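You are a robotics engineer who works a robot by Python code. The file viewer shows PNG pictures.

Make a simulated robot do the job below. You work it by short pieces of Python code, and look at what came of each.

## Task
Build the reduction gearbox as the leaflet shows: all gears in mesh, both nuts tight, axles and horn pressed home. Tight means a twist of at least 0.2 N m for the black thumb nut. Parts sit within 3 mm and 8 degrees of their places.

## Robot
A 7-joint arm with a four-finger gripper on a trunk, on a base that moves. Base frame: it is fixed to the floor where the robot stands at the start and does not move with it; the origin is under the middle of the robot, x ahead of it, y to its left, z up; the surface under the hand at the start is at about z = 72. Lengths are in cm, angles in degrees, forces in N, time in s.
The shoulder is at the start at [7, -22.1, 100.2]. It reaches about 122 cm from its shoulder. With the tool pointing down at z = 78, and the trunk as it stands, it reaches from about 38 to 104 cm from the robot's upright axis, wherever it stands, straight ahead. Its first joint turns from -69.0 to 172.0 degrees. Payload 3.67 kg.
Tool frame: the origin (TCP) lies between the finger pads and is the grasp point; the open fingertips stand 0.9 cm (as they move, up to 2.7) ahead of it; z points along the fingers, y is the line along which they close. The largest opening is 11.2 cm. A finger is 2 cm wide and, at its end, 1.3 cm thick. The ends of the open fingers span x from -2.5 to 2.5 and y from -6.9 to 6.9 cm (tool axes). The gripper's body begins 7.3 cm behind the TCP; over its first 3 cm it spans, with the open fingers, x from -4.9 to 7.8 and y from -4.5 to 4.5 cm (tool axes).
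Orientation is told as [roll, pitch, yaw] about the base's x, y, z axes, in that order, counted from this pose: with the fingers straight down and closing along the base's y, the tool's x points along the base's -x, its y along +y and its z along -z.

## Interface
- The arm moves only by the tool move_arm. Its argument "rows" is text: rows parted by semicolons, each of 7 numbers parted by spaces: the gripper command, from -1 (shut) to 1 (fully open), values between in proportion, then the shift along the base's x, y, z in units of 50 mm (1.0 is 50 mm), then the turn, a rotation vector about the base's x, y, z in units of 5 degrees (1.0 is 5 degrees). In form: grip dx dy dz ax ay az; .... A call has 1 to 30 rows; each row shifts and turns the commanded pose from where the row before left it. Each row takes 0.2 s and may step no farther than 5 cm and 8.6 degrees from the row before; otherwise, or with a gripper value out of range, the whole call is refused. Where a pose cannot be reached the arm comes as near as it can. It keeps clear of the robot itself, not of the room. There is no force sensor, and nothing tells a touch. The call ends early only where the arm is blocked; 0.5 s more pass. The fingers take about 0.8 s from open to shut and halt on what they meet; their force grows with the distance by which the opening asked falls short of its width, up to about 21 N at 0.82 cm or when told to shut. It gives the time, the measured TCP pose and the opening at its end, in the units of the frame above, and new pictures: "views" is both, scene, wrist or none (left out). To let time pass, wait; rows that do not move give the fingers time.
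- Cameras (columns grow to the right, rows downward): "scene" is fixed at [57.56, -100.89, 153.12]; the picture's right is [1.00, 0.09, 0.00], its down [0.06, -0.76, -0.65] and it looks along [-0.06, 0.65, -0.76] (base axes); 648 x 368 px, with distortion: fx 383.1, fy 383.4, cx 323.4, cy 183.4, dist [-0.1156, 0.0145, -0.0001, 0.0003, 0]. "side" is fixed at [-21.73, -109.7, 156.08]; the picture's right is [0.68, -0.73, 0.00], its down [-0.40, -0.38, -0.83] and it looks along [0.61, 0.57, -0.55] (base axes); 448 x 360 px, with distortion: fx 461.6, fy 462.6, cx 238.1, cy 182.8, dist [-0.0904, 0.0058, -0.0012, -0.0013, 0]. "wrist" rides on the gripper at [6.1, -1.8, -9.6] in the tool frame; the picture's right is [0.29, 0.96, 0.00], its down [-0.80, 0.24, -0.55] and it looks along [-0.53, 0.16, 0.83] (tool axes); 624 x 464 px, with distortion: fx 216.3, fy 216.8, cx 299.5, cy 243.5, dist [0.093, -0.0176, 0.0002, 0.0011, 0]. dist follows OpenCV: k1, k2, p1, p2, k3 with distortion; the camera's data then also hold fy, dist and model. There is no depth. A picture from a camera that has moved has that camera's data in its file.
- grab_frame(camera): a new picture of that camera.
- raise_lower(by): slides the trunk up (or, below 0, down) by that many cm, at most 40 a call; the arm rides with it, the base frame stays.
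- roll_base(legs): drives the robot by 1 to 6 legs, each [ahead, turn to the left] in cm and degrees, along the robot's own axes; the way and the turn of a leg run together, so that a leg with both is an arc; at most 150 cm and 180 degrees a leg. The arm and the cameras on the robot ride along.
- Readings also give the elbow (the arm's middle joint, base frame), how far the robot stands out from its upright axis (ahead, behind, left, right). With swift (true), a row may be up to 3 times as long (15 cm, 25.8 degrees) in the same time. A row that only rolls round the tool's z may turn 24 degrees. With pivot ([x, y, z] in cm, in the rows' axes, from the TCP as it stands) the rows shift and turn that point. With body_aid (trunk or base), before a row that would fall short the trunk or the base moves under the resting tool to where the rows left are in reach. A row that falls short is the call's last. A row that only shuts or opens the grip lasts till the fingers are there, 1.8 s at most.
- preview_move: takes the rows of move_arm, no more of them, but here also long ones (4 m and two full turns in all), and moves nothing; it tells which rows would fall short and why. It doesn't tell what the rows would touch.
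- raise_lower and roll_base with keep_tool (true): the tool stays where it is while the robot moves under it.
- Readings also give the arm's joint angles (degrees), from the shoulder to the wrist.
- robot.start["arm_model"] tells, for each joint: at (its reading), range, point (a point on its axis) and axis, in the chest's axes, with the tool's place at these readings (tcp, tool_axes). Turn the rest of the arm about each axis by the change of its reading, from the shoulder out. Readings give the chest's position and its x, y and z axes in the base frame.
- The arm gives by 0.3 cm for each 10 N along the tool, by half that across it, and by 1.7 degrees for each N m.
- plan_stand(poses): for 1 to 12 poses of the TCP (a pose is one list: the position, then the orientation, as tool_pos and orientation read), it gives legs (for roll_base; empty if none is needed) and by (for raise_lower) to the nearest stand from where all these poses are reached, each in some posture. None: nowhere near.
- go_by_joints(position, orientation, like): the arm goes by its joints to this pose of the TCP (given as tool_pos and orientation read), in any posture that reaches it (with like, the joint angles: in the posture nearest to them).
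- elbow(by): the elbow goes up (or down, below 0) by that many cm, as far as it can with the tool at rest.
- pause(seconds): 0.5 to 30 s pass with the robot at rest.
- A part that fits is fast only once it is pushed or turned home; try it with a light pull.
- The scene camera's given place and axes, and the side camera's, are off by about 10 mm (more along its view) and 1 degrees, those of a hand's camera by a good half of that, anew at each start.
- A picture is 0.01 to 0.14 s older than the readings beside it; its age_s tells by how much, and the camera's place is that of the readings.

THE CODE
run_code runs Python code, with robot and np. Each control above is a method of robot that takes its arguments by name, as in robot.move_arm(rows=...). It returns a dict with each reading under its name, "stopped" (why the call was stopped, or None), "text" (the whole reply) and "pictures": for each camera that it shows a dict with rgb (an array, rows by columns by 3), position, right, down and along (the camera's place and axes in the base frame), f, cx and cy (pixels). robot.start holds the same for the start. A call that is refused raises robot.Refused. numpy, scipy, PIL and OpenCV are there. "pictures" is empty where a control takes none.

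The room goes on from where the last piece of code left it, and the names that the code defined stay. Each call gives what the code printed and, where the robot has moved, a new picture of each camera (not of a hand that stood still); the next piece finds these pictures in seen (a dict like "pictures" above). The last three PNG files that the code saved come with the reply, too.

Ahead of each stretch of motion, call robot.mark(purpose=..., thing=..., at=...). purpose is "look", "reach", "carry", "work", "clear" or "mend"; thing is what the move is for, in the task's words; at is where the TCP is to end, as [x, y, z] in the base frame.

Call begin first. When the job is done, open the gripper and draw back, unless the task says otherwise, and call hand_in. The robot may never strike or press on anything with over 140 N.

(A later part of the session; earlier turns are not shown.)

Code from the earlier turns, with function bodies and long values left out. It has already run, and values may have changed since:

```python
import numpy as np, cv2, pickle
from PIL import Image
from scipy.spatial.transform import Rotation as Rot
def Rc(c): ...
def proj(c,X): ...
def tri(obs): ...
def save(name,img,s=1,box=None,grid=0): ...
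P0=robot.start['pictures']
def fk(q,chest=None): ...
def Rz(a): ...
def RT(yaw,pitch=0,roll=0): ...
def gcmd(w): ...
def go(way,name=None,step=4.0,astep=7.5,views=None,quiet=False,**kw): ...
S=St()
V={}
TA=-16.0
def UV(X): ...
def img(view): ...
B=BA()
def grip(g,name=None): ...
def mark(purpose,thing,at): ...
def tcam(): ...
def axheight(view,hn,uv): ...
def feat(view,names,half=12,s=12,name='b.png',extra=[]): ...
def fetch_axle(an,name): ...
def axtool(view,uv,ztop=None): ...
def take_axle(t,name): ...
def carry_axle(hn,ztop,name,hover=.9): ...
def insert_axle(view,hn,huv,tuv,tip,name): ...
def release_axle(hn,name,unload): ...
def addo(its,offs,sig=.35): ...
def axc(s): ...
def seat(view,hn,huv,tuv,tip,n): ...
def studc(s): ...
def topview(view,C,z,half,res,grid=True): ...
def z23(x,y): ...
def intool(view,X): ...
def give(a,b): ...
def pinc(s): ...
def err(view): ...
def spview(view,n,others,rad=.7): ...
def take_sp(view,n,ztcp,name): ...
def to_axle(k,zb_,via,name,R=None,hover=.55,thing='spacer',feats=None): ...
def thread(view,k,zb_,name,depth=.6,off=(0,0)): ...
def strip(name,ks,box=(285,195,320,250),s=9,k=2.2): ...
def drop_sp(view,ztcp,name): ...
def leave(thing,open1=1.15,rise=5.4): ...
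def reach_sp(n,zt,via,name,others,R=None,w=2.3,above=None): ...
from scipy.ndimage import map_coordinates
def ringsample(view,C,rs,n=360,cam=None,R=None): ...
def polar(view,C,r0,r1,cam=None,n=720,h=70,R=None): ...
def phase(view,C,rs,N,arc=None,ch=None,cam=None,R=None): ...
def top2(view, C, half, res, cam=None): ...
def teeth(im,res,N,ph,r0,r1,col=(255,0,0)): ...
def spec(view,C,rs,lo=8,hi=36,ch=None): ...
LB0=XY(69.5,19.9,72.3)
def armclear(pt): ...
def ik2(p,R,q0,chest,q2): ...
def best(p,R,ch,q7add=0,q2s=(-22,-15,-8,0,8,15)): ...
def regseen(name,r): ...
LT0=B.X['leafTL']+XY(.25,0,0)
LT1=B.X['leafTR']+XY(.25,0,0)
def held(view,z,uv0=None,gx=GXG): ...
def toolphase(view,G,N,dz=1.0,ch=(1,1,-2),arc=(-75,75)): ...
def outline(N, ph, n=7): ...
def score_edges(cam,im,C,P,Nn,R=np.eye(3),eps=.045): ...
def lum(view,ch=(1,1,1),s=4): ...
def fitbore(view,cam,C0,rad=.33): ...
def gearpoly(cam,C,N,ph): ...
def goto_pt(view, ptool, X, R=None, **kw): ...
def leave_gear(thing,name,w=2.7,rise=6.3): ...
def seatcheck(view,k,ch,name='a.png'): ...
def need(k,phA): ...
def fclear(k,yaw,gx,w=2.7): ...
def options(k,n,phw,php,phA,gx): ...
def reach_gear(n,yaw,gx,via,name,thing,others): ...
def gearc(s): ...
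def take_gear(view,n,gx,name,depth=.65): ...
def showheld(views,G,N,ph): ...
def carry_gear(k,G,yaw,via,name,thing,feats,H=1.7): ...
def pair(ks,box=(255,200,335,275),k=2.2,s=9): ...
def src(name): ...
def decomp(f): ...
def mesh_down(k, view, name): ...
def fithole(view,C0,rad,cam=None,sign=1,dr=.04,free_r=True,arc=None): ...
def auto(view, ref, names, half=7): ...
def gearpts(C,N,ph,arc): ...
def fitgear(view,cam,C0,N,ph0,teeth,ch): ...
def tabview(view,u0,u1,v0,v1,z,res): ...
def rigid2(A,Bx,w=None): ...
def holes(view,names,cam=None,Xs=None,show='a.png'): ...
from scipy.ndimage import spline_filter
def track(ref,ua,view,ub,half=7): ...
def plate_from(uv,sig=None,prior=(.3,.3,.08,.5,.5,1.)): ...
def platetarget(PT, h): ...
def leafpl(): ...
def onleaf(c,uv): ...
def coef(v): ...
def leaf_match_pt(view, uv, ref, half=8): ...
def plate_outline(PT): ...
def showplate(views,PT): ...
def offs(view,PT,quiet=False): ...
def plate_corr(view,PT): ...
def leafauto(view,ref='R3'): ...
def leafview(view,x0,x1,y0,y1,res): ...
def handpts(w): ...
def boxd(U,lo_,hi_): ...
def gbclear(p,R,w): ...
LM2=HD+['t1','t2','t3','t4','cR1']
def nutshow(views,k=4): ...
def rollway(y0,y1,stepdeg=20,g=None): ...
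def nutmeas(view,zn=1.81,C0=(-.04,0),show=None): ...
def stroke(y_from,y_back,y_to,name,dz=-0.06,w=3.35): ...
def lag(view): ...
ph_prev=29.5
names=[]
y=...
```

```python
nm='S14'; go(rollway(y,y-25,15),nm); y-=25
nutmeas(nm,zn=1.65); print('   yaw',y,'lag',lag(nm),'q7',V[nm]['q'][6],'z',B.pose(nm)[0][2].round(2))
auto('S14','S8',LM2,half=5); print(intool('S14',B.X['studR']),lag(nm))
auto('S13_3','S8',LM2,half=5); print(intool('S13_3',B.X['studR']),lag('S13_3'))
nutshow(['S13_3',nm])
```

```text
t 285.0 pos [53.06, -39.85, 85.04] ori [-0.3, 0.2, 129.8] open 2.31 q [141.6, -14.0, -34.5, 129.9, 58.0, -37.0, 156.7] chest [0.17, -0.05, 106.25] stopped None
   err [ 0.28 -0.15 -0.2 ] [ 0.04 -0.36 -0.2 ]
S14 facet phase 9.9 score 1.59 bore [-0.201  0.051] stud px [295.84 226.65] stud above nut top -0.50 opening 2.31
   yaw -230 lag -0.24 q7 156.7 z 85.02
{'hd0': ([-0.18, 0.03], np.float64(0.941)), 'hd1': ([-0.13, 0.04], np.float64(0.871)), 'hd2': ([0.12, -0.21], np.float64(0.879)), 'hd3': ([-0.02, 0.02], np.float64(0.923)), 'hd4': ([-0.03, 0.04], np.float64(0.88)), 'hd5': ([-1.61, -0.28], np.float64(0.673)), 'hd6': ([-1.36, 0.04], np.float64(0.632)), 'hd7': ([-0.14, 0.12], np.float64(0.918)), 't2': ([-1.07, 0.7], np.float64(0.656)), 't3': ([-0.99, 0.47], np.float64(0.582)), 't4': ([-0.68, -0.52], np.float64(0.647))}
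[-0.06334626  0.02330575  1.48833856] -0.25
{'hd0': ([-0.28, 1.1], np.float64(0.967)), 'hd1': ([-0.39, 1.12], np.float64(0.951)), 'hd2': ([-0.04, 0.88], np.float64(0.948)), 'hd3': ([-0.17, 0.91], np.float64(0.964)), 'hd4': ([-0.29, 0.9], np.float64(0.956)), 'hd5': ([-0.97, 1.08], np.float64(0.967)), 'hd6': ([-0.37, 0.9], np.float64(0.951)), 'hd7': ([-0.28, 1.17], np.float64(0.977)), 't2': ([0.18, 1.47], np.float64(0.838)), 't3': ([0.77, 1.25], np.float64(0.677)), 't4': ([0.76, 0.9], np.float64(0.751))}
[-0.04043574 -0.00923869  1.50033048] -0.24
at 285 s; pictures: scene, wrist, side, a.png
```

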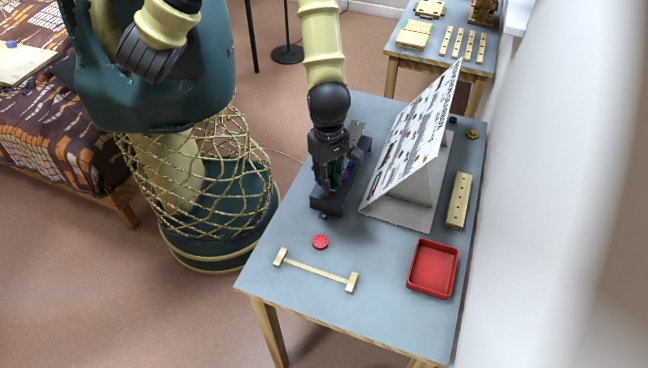

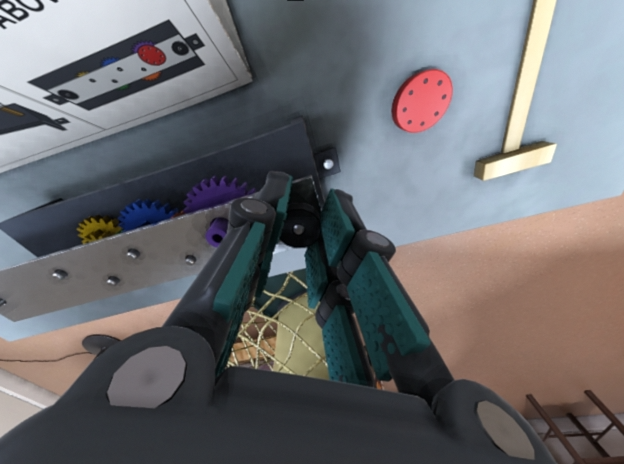

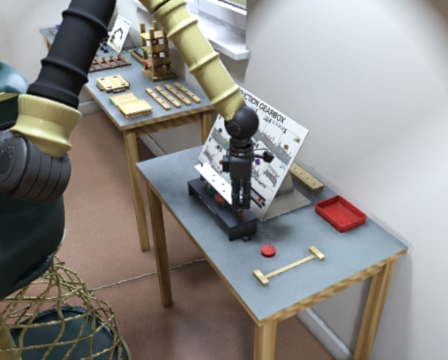

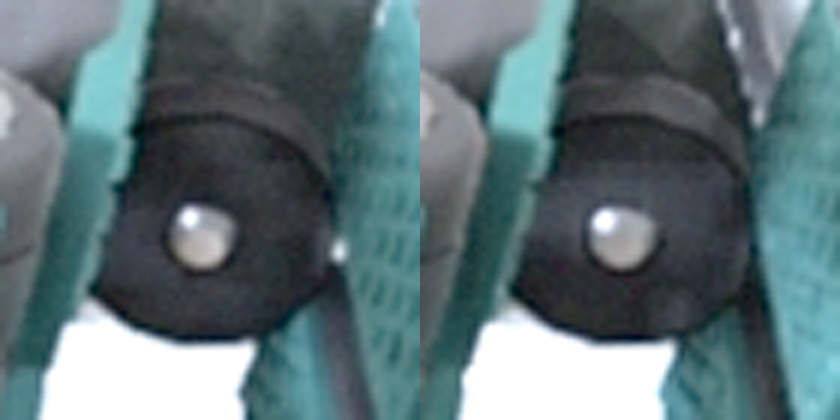

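```python
def nutpolar(view,zn,C0=(-.045,0.005)):
    tc=tcam(); co=spline_filter(lum(view)); a=np.radians(np.arange(-90,270,1.)); r=np.linspace(1.05,1.6,56)
    P=np.stack([C0[0]+r[:,None]*np.cos(a),C0[1]+r[:,None]*np.sin(a),np.full((56,360),zn)],-1).reshape(-1,3); q=proj(tc,P)
    return map_coordinates(co,[q[:,1],q[:,0]],order=3,prefilter=False).reshape(56,360),np.degrees(a),r
def facet(view,zn,arc=(-38,50)):
    I,a,r=nutpolar(view,zn); m=(a>=arc[0])&(a<=arc[1]); from scipy.ndimage import gaussian_filter
    J=gaussian_filter(I,(3,1.2),order=(2,0))   # dark line = high second derivative
    best=None
    for ph in np.arange(0,30,.5):
        prof=1/np.cos(np.radians((a[m]-ph+15)%30-15))
        for r0 in np.arange(1.2,1.4,.01):
            for sl in np.arange(-.06,.061,.015):
                rr=r0*prof+sl*np.sin(np.radians(a[m])); s=map_coordinates(J,[(rr-1.05)/.01,np.where(m)[0]],order=1).mean()
                if best is None or s>best[0]: best=(s,ph,r0,sl)
    return best
rows=[]
for v,zn_ in [('S8',1.81),('S10',1.81),('S11b',1.75),('S11',1.75),('S12b',1.62),('S12',1.62),('S13_1',1.62),('S13_2',1.62),('S13_3',1.62),('S14',1.62)]:
    print(v,np.round(facet(v,zn_),4)); I,a,r=nutpolar(v,zn_); lo_,hi_=np.percentile(I[:20,60:140],50)-1.0,np.percentile(I[:20,60:140],50)+1.0
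    rows.append(cv2.resize(np.clip((I-lo_)/(hi_-lo_)*255,0,255).astype(np.uint8),None,fx=3.6,fy=1.8,interpolation=cv2.INTER_CUBIC))
Image.fromarray(np.vstack(rows)).save('a.png')
```

```text
S8 [ 1.35e-02  1.85e+01  1.29e+00 -1.50e-02]
S10 [1.55e-02 1.65e+01 1.29e+00 1.50e-02]
S11b [1.35e-02 1.85e+01 1.28e+00 1.50e-02]
S11 [1.46e-02 1.55e+01 1.28e+00 1.50e-02]
S12b [ 0.0147  6.      1.27   -0.015 ]
S12 [0.0127 6.     1.34   0.    ]
S13_1 [8.20e-03 1.20e+01 1.29e+00 0.00e+00]
S13_2 [ 0.0126  3.5     1.28   -0.015 ]
S13_3 [0.0145 7.5    1.28   0.015 ]
S14 [0.0143 8.5    1.28   0.015 ]
at 285 s; pictures: a.png
```

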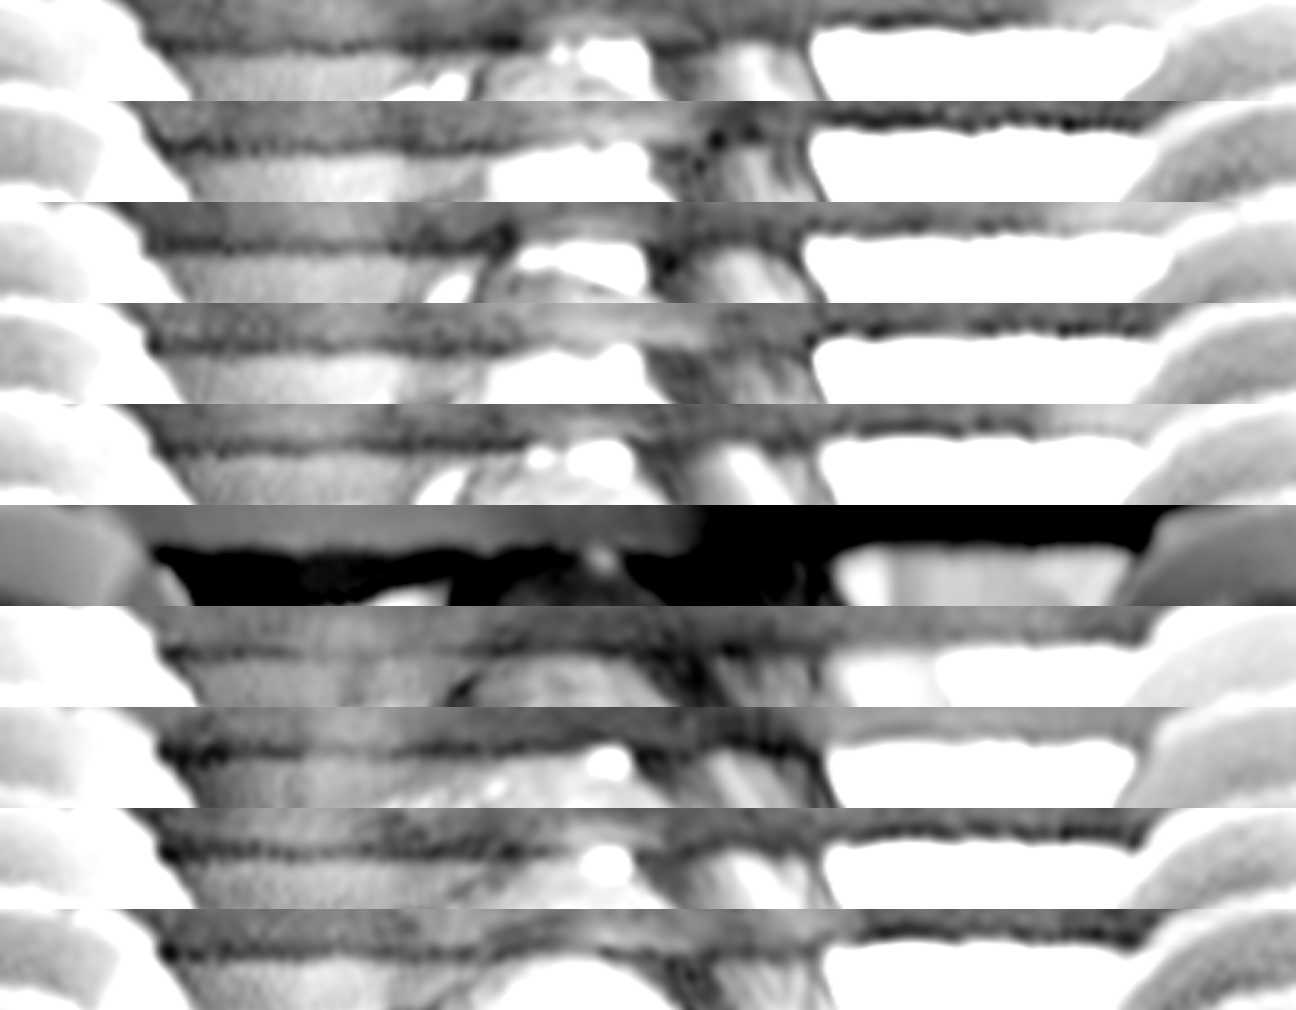

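```python
go([(S.p+[0,0,0.06],None,gcmd(3.35))]+[(None,None,None)]+rollway(-230,-20,22),'S15a',quiet=True)
grip(-1,'S15b'); y=-20; print(np.round(facet('S15b',1.7),3),lag('S15b')); names=['S15b']
for i in range(2):
    nm='S15_%d'%i; go(rollway(y,y-45,15),nm,quiet=True); y-=45; names.append(nm)
    nutmeas(nm,zn=1.7); print('   yaw',y,'lag',lag(nm),np.round(facet(nm,1.7),3),'z',B.pose(nm)[0][2].round(2))
    if lag(nm)>0.3 or V[nm]['open']!=V['S15b']['open']: break
nutshow(names[-3:])
```

```text
t 288.8 pos [52.99, -39.9, 85.3] ori [0.1, 0.1, -19.7] open 2.31 q [156.7, 19.9, -13.7, 129.7, -29.1, -25.3, 25.6] chest [0.17, -0.11, 106.07] stopped None
[ 1.00e-02  1.45e+01  1.39e+00 -1.50e-02] 0.28
S15_0 facet phase 13.0 score 0.95 bore [ 0.156 -0.663] stud px [298.6  228.37] stud above nut top 0.50 opening 2.31
   yaw -65 lag -0.16 [1.00e-02 1.30e+01 1.39e+00 1.50e-02] z 85.24
S15_1 facet phase 9.9 score 0.83 bore [ 0.142 -0.63 ] stud px [300.68 225.01] stud above nut top 0.08 opening 2.31
   yaw -110 lag -0.42 [ 7.00e-03  1.35e+01  1.36e+00 -4.50e-02] z 85.22
at 291 s; pictures: scene, wrist, side, a.png
```

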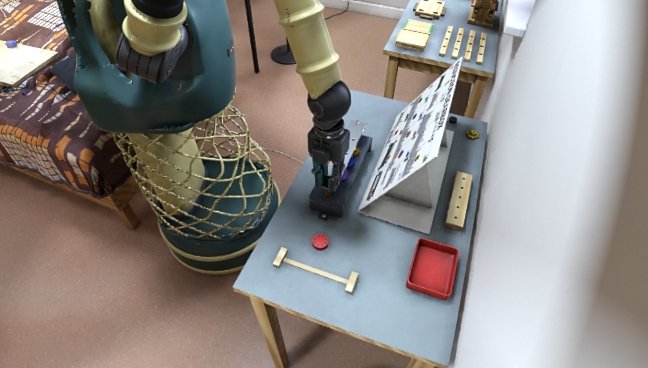

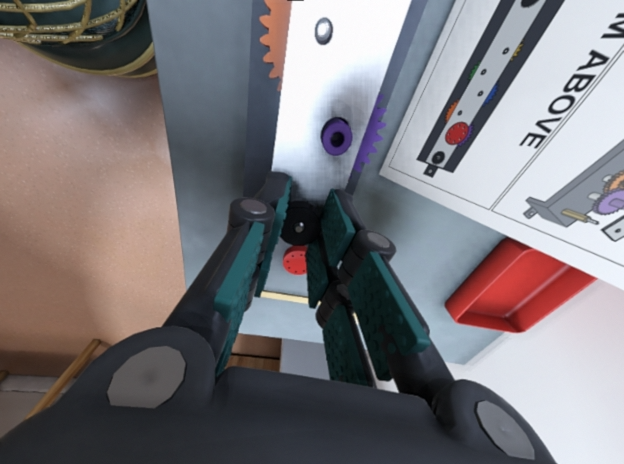

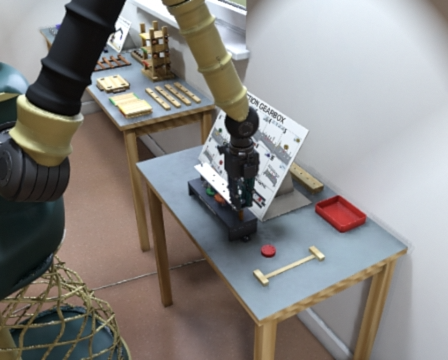

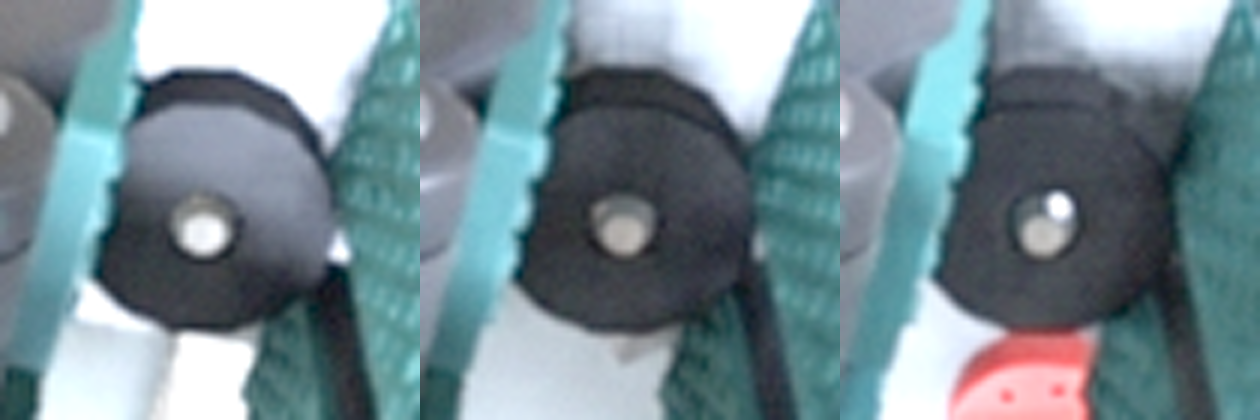

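```python
for i in range(2,5):
    st=45 if i<4 else 30
    nm='S15_%d'%i; go(rollway(y,y-st,15),nm,quiet=True); y-=st; names.append(nm)
    nutmeas(nm,zn=1.8); print('   yaw',y,'lag',lag(nm),np.round(facet(nm,1.8),3),'z',B.pose(nm)[0][2].round(2))
    if lag(nm)>0.3 or V[nm]['open']!=V['S15b']['open']: break
nutshow(names[-3:])
```

```text
S15_2 facet phase 11.3 score 1.19 bore [ 0.098 -0.648] stud px [298.73 228.26] stud above nut top 0.49 opening 2.31
   yaw -155 lag -0.26 [ 1.00e-02  1.35e+01  1.32e+00 -1.50e-02] z 85.18
S15_3 facet phase 10.9 score 1.69 bore [ 0.151 -0.621] stud px [298.87 228.14] stud above nut top 0.50 opening 2.31
   yaw -200 lag -0.32 [ 1.40e-02  1.65e+01  1.31e+00 -1.50e-02] z 85.2
S15_4 facet phase 11.0 score 1.68 bore [-0.895  0.415] stud px [296.36 224.3 ] stud above nut top -0.50 opening 2.31
   yaw -230 lag -0.32 [1.30e-02 1.55e+01 1.31e+00 0.00e+00] z 85.22
at 294 s; pictures: scene, wrist, side, a.png
```

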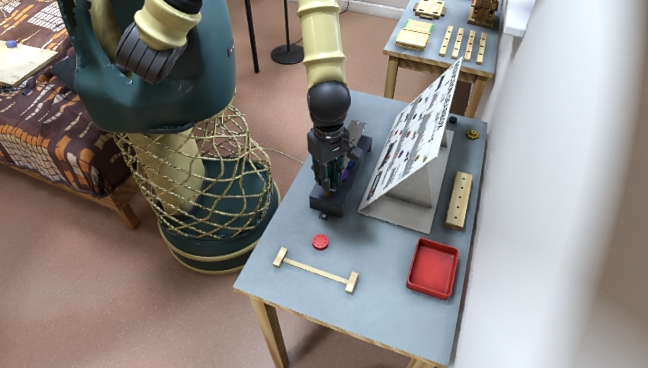

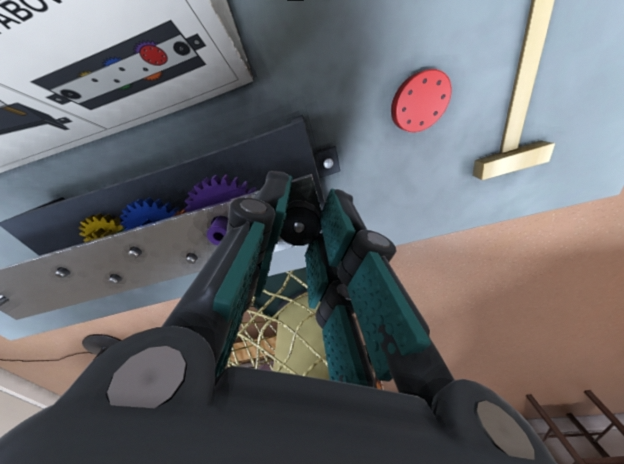

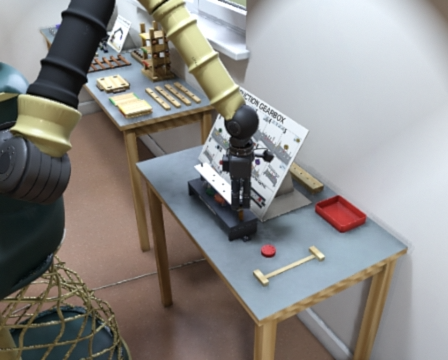

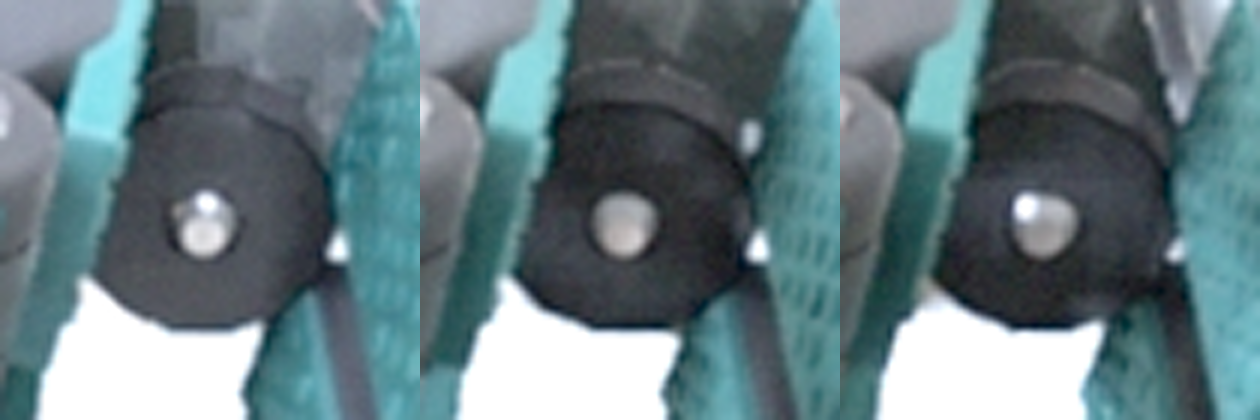

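```python
go([(None,None,gcmd(3.35))]+[(None,None,None)]+rollway(-230,40,22),'S16a',quiet=True)
grip(-1,'S16b'); y=40; nutmeas('S16b',zn=1.8); print(np.round(facet('S16b',1.8),3),lag('S16b')); names=['S16b']
def turn_checked(prefix,y,n,zn=1.8,st=45,ymin=-230):
    ref=V[prefix+'b']['open']; names=[prefix+'b']
    for i in range(n):
        s_=min(st,y-ymin)
        if s_<=0: break
        nm='%s_%d'%(prefix,i); go(rollway(y,y-s_,15),nm,quiet=True); y-=s_; names.append(nm)
        nutmeas(nm,zn=zn); print('   yaw',y,'lag',lag(nm),np.round(facet(nm,zn),3),'z',B.pose(nm)[0][2].round(2))
        if lag(nm)>0.25 or abs(V[nm]['open']-ref)>0.015: break
    nutshow(names[-3:]); return y
y=turn_checked('S16',40,6)
```

```text
t 297.9 pos [53.06, -39.89, 85.24] ori [-0.1, 0.1, 40.1] open 2.33 q [159.1, 31.4, -7.9, 129.7, -51.7, -33.8, -13.9] chest [0.06, 0.06, 106.22] stopped None
S16b facet phase 29.5 score 0.89 bore [ 0.194 -0.415] stud px [298.47 228.45] stud above nut top 0.50 opening 2.33
[ 1.10e-02  2.25e+01  1.37e+00 -6.00e-02] 0.1
S16_0 facet phase 28.1 score 1.35 bore [ 0.085 -0.631] stud px [298.44 228.4 ] stud above nut top 0.49 opening 2.33
   yaw -5 lag 0.18 [ 0.014 13.5    1.39  -0.03 ] z 85.2
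S16_1 facet phase 29.5 score 0.97 bore [ 0.076 -0.635] stud px [298.64 228.52] stud above nut top 0.48 opening 2.33
   yaw -50 lag 0.17 [1.00e-02 1.25e+01 1.39e+00 0.00e+00] z 85.25
S16_2 facet phase 28.7 score 0.93 bore [ 0.124 -0.636] stud px [298.74 228.11] stud above nut top 0.50 opening 2.33
   yaw -95 lag 0.27 [ 7.00e-03  2.10e+01  1.37e+00 -6.00e-02] z 85.24
at 301 s; pictures: scene, wrist, side, a.png
```

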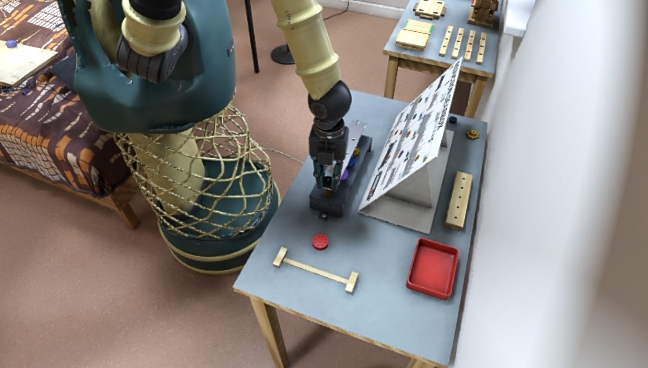

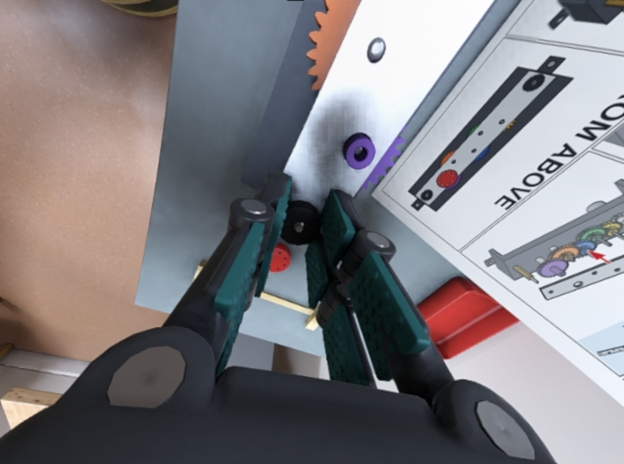

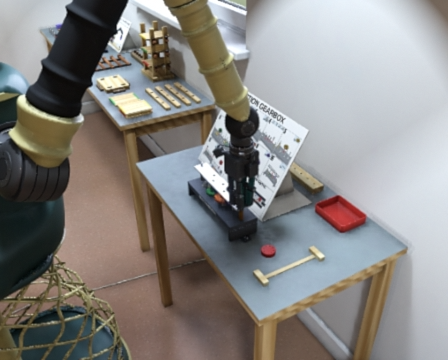

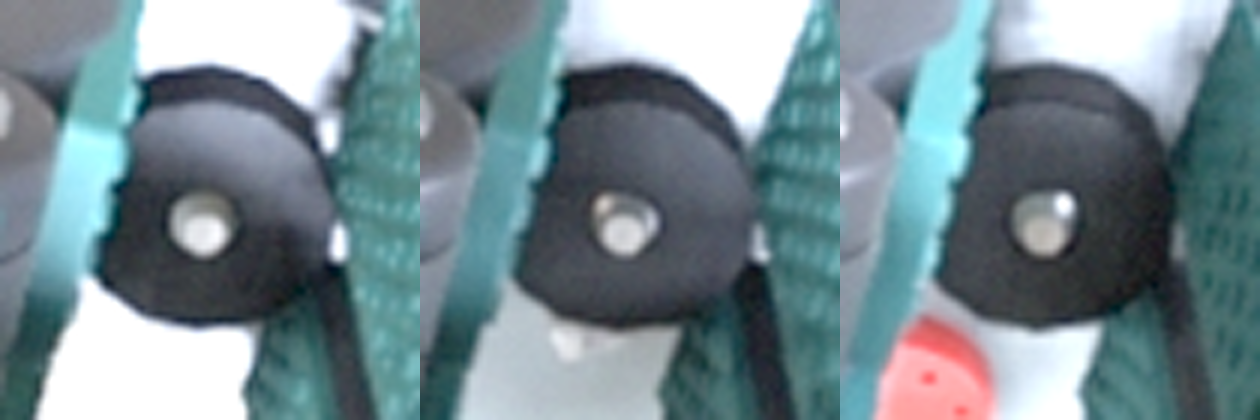

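```python
names=['S16_2']
for i in range(3,6):
    nm='S16_%d'%i; go(rollway(y,y-45,15),nm,quiet=True); y-=45; names.append(nm)
    ph,_=nutmeas(nm,zn=1.8); print('   yaw',y,'lag',lag(nm),'z',B.pose(nm)[0][2].round(2))
    if lag(nm)>0.5 or abs(V[nm]['open']-2.33)>0.015 or abs((ph-29+15)%30-15)>6: break
nutshow(names[-3:])
```

```text
S16_3 facet phase 29.3 score 1.02 bore [ 0.115 -0.615] stud px [299.67 224.32] stud above nut top 0.06 opening 2.33
   yaw -140 lag 0.26 z 85.2
S16_4 facet phase 1.9 score 1.15 bore [ 0.107 -0.64 ] stud px [299.41 226.5 ] stud above nut top 0.30 opening 2.36
   yaw -185 lag 0.4 z 85.2
at 303 s; pictures: scene, wrist, side, a.png
```

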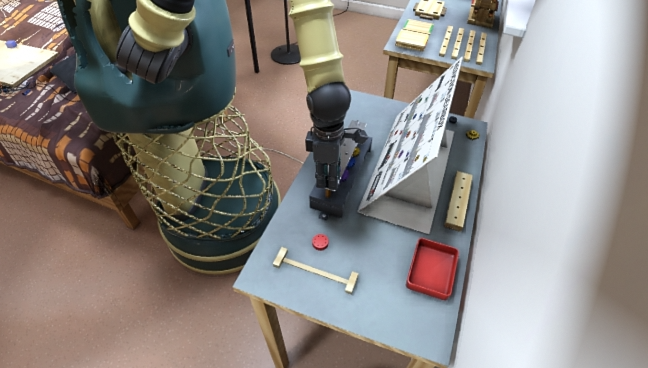

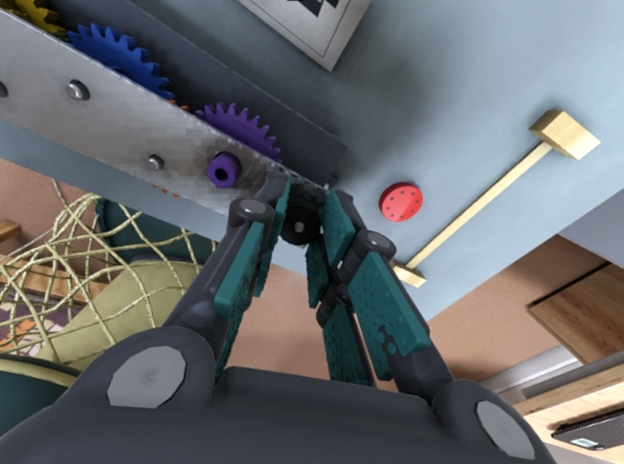

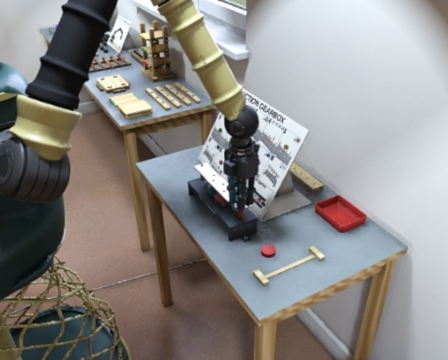

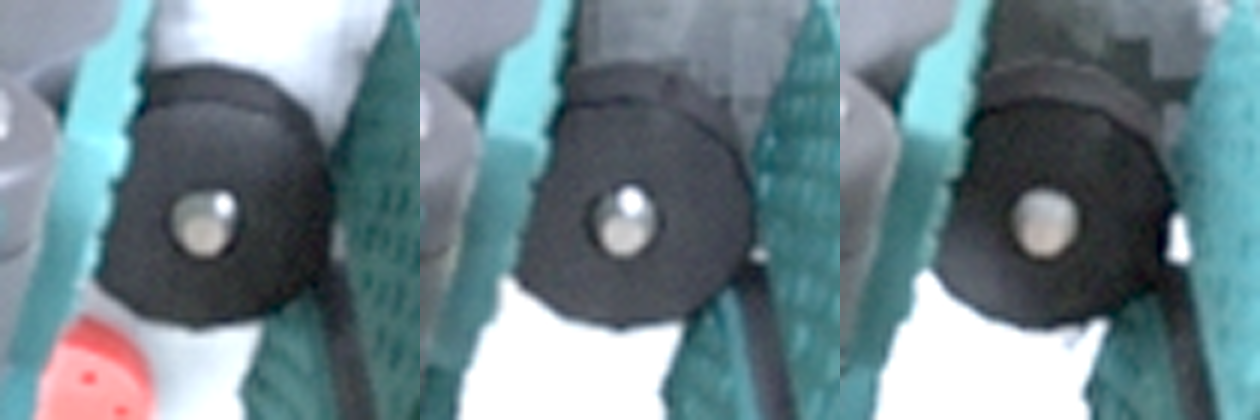

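```python
names=['S16_4']
for i in range(5,7):
    nm='S16_%d'%i; go(rollway(y,y-10,5),nm,quiet=True); y-=10; names.append(nm)
    ph,_=nutmeas(nm,zn=1.8); print('   yaw',y,'lag',lag(nm),'z',B.pose(nm)[0][2].round(2),V[nm]['o'])
nutshow(names[-3:])
```

```text
S16_5 facet phase 23.3 score 1.42 bore [ 0.153 -0.637] stud px [299.15 226.25] stud above nut top 0.35 opening 2.36
   yaw -195 lag 0.77 z 85.23 [  0.    0.2 165.8]
S16_6 facet phase 24.3 score 1.47 bore [ 0.236 -0.657] stud px [299.38 227.34] stud above nut top 0.50 opening 2.36
   yaw -205 lag 0.91 z 85.23 [  0.    0.3 155.9]
at 304 s; pictures: scene, wrist, side, a.png
```

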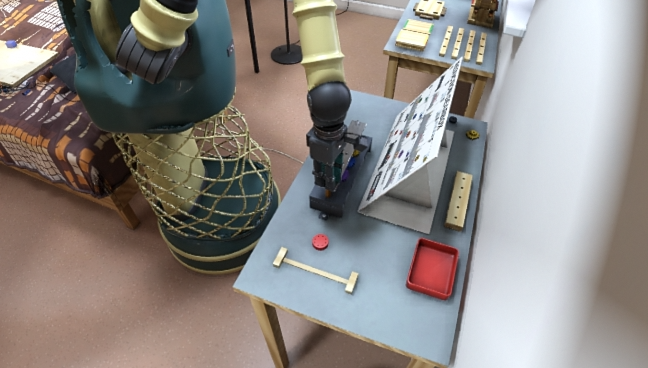

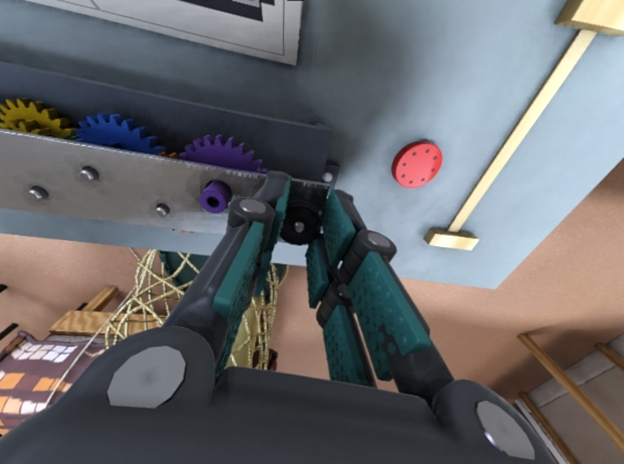

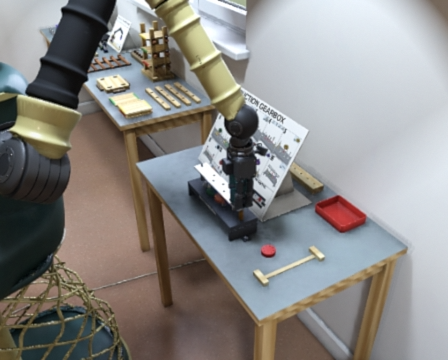

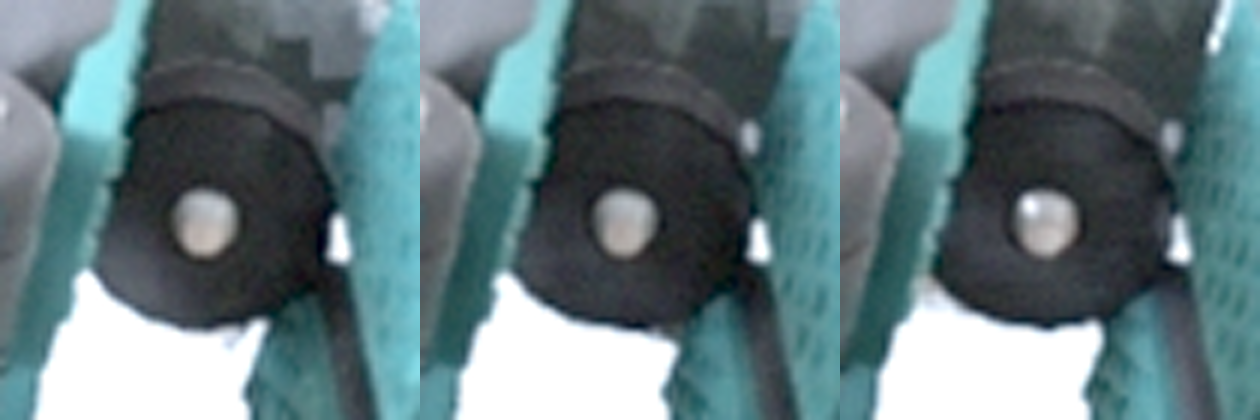

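```python
p0=S.p.copy(); mark('clear','black thumb nut',p0+[0,0,4])
go([(None,None,gcmd(3.35)),(None,None,None)],'S17'); print('lag',lag('S16_6'),'->',lag('S17'))
auto('S16_6','S8',LM2,half=5); auto('S17','S16_6',LM2,half=5); print('lag',lag('S16_6'),'->',lag('S17'), 'torque about',(lag('S16_6')-lag('S17'))/1.7)
nutshow(['S16_6','S17'])
```

```text
t 305.5 pos [53.1, -39.75, 85.17] ori [0.1, 0.3, 155.0] open 3.37 q [144.6, -10.0, -31.0, 129.9, 51.0, -32.7, 137.5] chest [0.08, 0.06, 106.2] stopped None
   err [ 0.32 -0.05 -0.13] [-0.22 -0.23 -0.  ]
lag 0.91 -> 0.02
{'hd0': ([-0.29, 0.3], np.float64(0.981)), 'hd1': ([-0.38, 0.31], np.float64(0.953)), 'hd2': ([-0.33, 0.32], np.float64(0.956)), 'hd3': ([-0.43, 0.29], np.float64(0.964)), 'hd4': ([-0.49, 0.32], np.float64(0.957)), 'hd5': ([-1.11, 0.36], np.float64(0.956)), 'hd6': ([-0.57, 0.43], np.float64(0.943)), 'hd7': ([-0.11, 0.3], np.float64(0.979)), 't2': ([-2.24, -1.02], np.float64(0.827)), 't3': ([-1.68, -1.3], np.float64(0.716)), 't4': ([2.51, 1.76], np.float64(0.666))}
{'hd0': ([-0.55, 0.4], np.float64(0.98)), 'hd1': ([-0.61, 0.55], np.float64(0.982)), 'hd2': ([-0.59, 0.63], np.float64(0.99)), 'hd3': ([-0.53, 0.5], np.float64(0.99)), 'hd4': ([-0.73, 0.54], np.float64(0.988)), 'hd5': ([-1.28, 0.49], np.float64(0.995)), 'hd6': ([-0.79, 0.64], np.float64(0.988)), 'hd7': ([-0.6, 0.61], np.float64(0.984))}
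lag 0.95 -> 0.06 torque about 0.5235294117647058
at 306 s; pictures: scene, wrist, side, a.png
```

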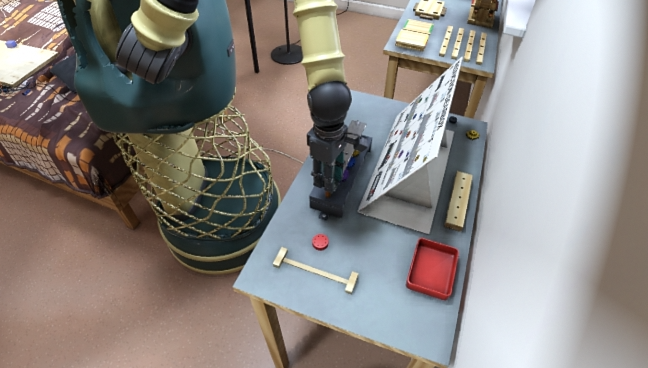

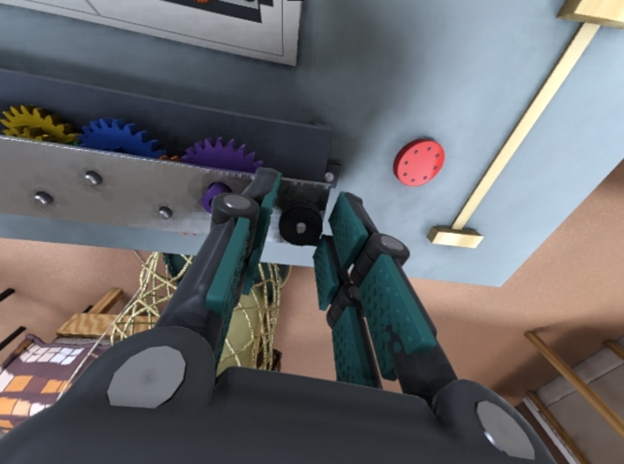

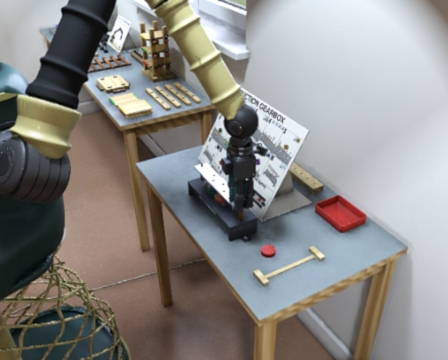

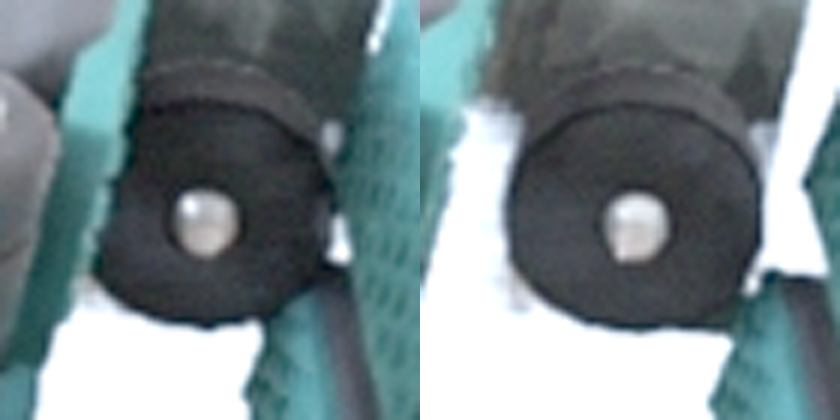

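```python
sc=seen['scene']['rgb']; sd_=seen['side']['rgb']
a=save('a.png',sc,s=5,box=(380,0,560,160),grid=20); b=save('b.png',sd_,s=5,box=(120,0,330,200),grid=20)
print([(n,UV(B.X[n]).round(1)) for n in ['tableNL','tableNR','stFL','leafTL','leafBL','yB','nut']], UV(LT0),UV(LT1),UV(LB0))
print([o[1] for o in B.obs if o[0]=='nut'])
t_,R_,pt=fk(S.r['joint angles'],(np.array(S.r['chest position']),np.array(S.r['chest axes']))); print(pt.round(1),t_.round(1))
```

```text
[('tableNL', array([49.3, 28.9, 71.9])), ('tableNR', array([ 49.7, -52.8,  71.4])), ('stFL', array([89. , 19.8, 72.3])), ('leafTL', array([84.6, 19.8, 98.5])), ('leafBL', array([69.7, 19.6, 72.6])), ('yB', array([94.9, 20.3, 73.5])), ('nut', array([87.7, 24.8, 73.2]))] [84.88665034 19.76761063 98.49720928] [ 85.07879141 -22.19021858  98.43421778] [69.5 19.9 72.3]
['A1', 'scene', 'A2', 'A3']
[[  7.1 -13.5 106.2]
 [  7.1 -22.1 106.2]
 [ 16.  -19.3 118.7]
 [ 39.5 -14.8 146.4]
 [ 46.1 -23.2 134.8]
 [ 52.9 -39.6 107.3]
 [ 53.  -39.6 101.8]] [ 53.  -39.6  85.2]
at 306 s; pictures: a.png, b.png
```

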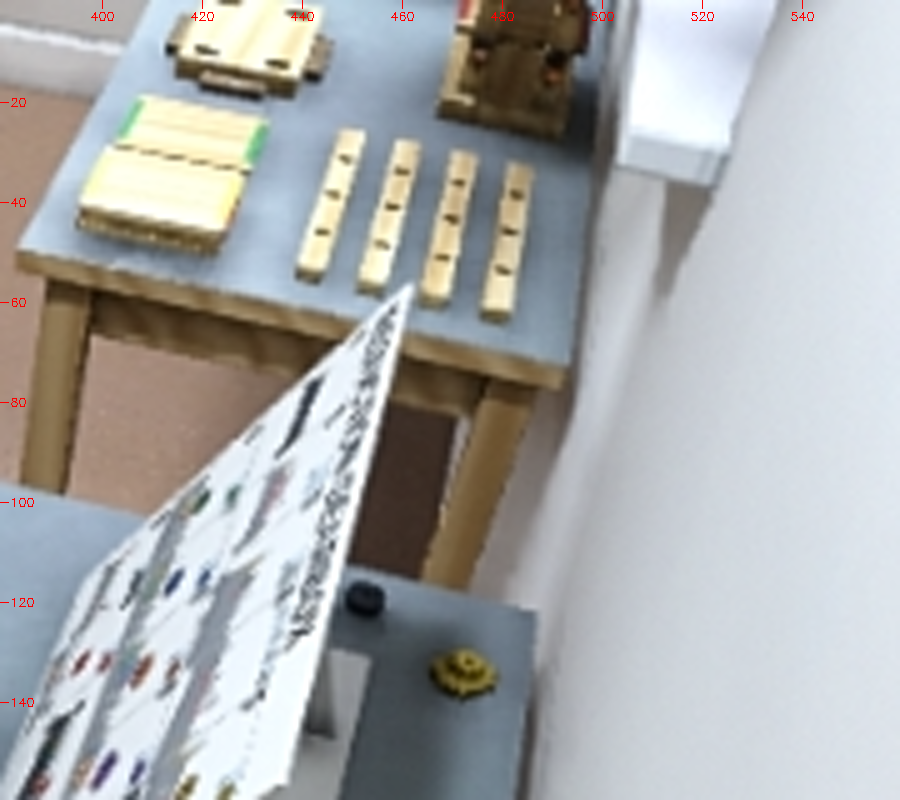

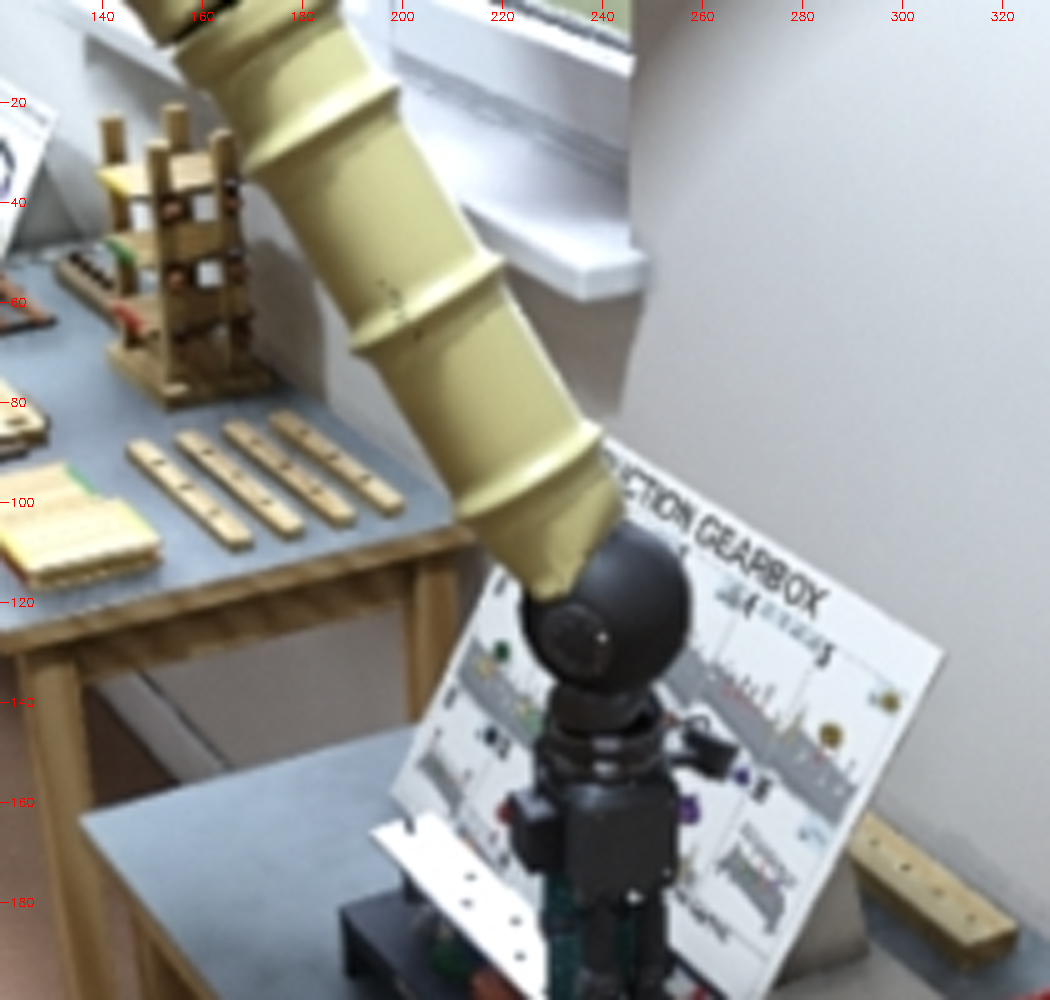

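```python
for a_,b_ in [((503.5,26.5),(235.5,53.5)),((503.5,32.5),(235.5,59.5)),((524,31),(248,51))]:
    X,e=tri([(B.cam('scene'),a_),(B.cam('side'),b_)]); print(UV(X).round(1),e)
def Rtilt(uvdir,tilt):
    # tool +x (camera side) points along uv angle uvdir; wrist leans that way by tilt
    aw=uvdir+TA; e=np.array([np.cos(np.radians(aw)),np.sin(np.radians(aw)),0])
    return Rot.from_rotvec(np.cross([0,0,1],e)*tilt,degrees=True).as_matrix()@RT(aw-180)
def handclear(p,R,w):
    P=np.vstack([handpts(w)]+[[(x,y,z)] for x in(-4.9,0,4,8.5) for y in(-4.8,0,4.8) for z in(-10,-13)]+[[(x,y,z)] for x in(-3.6,0,3.6) for y in(-3.6,0,3.6) for z in(-16,-19)])@R.T+p
    U=P@Rz(-TA).T
    # leaflet sheet and stand as a prism v<19.9
    uu=69.5+(U[:,2]-72.3)*np.tan(np.radians(30)); du=np.maximum(uu-U[:,0],0)*np.cos(np.radians(30)); dv=np.maximum(U[:,1]-19.9,0); dz=np.maximum(U[:,2]-98.5,0)
    return np.sqrt(du**2+dv**2+dz**2).min(), P[:,2].min()-71.85
chest=(np.array(S.r['chest position']),np.array(S.r['chest axes'])); qn=np.array([125,-10,10,60,0,-40,40.])
for up_ in(0,6):
  ch=(chest[0]+[0,0,up_],chest[1])
  for ud in(105,125,145):
    for tl in(14,18,22):
        R=Rtilt(ud,tl); p=B.X['nut']+[0,0,-.35]-R@np.array([1.5,0,2.15]); out=[]
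        for q2 in(-20,-10,0,10):
            q,e,pt=ik2(p,R,qn,ch,q2); out.append((round(armclear(pt),1) if e<.05 else -99,int(q[3])))
        print(up_,ud,tl,np.round(handclear(p,R,3.8),1),UV(pt[5]).round(0),[(float(a),b) for a,b in out])
```

```text
[ 94.2  34.6 103. ] [array([ 0.12, -0.78]), array([0.19, 0.57])]
[ 94.9  36.  100.3] [array([ 0.01, -0.07]), array([0.02, 0.05])]
[100.2  35.5 102.7] [array([ 0.18, -1.06]), array([0.25, 0.76])]
0 105 14 [0.  0.3] [86. 29. 97.] [(3.3, 64), (2.3, 64), (0.9, 64), (-0.9, 64)]
0 105 18 [0.3 0.2] [86. 31. 96.] [(4.6, 62), (3.4, 62), (1.9, 62), (-0.6, 62)]
0 105 22 [0.3 0.2] [86. 32. 96.] [(5.9, 61), (4.5, 61), (2.4, 61), (-0.7, 61)]
0 125 14 [0.  0.3] [85. 28. 97.] [(3.4, 67), (2.4, 67), (1.3, 67), (-0.3, 67)]
0 125 18 [0.  0.2] [84. 30. 96.] [(4.7, 67), (3.7, 67), (2.4, 67), (0.7, 67)]
0 125 22 [0.  0.2] [83. 31. 96.] [(5.9, 67), (4.9, 67), (3.5, 67), (1.4, 67)]
0 145 14 [0.  0.3] [84. 27. 97.] [(3.0, 71), (2.2, 71), (1.2, 71), (-0.0, 71)]
0 145 18 [0.  0.2] [83. 28. 96.] [(4.2, 72), (3.5, 72), (2.4, 72), (1.1, 72)]
0 145 22 [0.  0.2] [81. 29. 96.] [(5.3, 73), (4.6, 73), (3.5, 73), (2.1, 73)]
6 105 14 [0.  0.3] [86. 29. 97.] [(3.3, 62), (2.3, 62), (1.0, 62), (-0.8, 62)]
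6 105 18 [0.3 0.2] [86. 31. 96.] [(4.7, 60), (3.5, 60), (1.9, 60), (-0.5, 60)]
6 105 22 [0.3 0.2] [86. 32. 96.] [(5.9, 59), (4.6, 59), (2.4, 59), (-0.6, 59)]
6 125 14 [0.  0.3] [85. 28. 97.] [(3.4, 65), (2.4, 65), (1.3, 65), (-0.3, 65)]
6 125 18 [0.  0.2] [84. 30. 96.] [(4.7, 65), (3.7, 65), (2.4, 65), (0.7, 65)]
6 125 22 [0.  0.2] [83. 31. 96.] [(6.0, 65), (4.9, 65), (3.5, 65), (1.4, 65)]
6 145 14 [0.  0.3] [84. 27. 97.] [(3.0, 69), (2.2, 69), (1.2, 69), (-0.0, 69)]
6 145 18 [0.  0.2] [83. 28. 96.] [(4.2, 70), (3.5, 70), (2.4, 70), (1.1, 70)]
6 145 22 [0.  0.2] [81. 29. 96.] [(5.3, 71), (4.6, 71), (3.5, 71), (2.2, 71)]
at 306 s; pictures: none, as the robot has not moved
```

```python
vs=[]
for v in V:
    if v=='tool' or 'wrist' not in V[v]['pics']: continue
    c=B.cam(v); Y=(B.X['nut']-c['position'])@Rc(c).T
    if Y[2]>0 and np.linalg.norm(Y)<42 and UV(c['position'])[0]>75:
        u_=proj(c,B.X['nut'])[0]
        if 0<u_[0]<624 and 0<u_[1]<464: vs.append((v,UV(c['position']).round(0).tolist(),u_.round(0).tolist()))
print(vs)
ks=[x[0] for x in vs][:1]+[x[0] for x in vs][2:3]+[x[0] for x in vs][-2:]
Image.fromarray(np.vstack([np.hstack([img(k) for k in ks[:2]]),np.hstack([img(k) for k in ks[2:]])])).save('a.png'); print(ks)
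save('b.png',P0['scene']['rgb'],s=6,box=(350,50,500,240),grid=20)
```

```text
[('A2', [96.0, -7.0, 91.0], [292.0, 350.0]), ('A3', [96.0, -6.0, 89.0], [293.0, 368.0]), ('A4', [96.0, -6.0, 89.0], [293.0, 370.0]), ('C0', [96.0, -10.0, 89.0], [286.0, 383.0]), ('C1', [96.0, -10.0, 89.0], [287.0, 383.0]), ('M1', [95.0, 5.0, 95.0], [344.0, 273.0]), ('M2', [95.0, 5.0, 86.0], [357.0, 342.0]), ('M3', [95.0, 5.0, 85.0], [359.0, 345.0]), ('M4', [95.0, 5.0, 85.0], [360.0, 345.0])]
['A2', 'A4', 'M3', 'M4']
at 306 s; pictures: a.png, b.png
```

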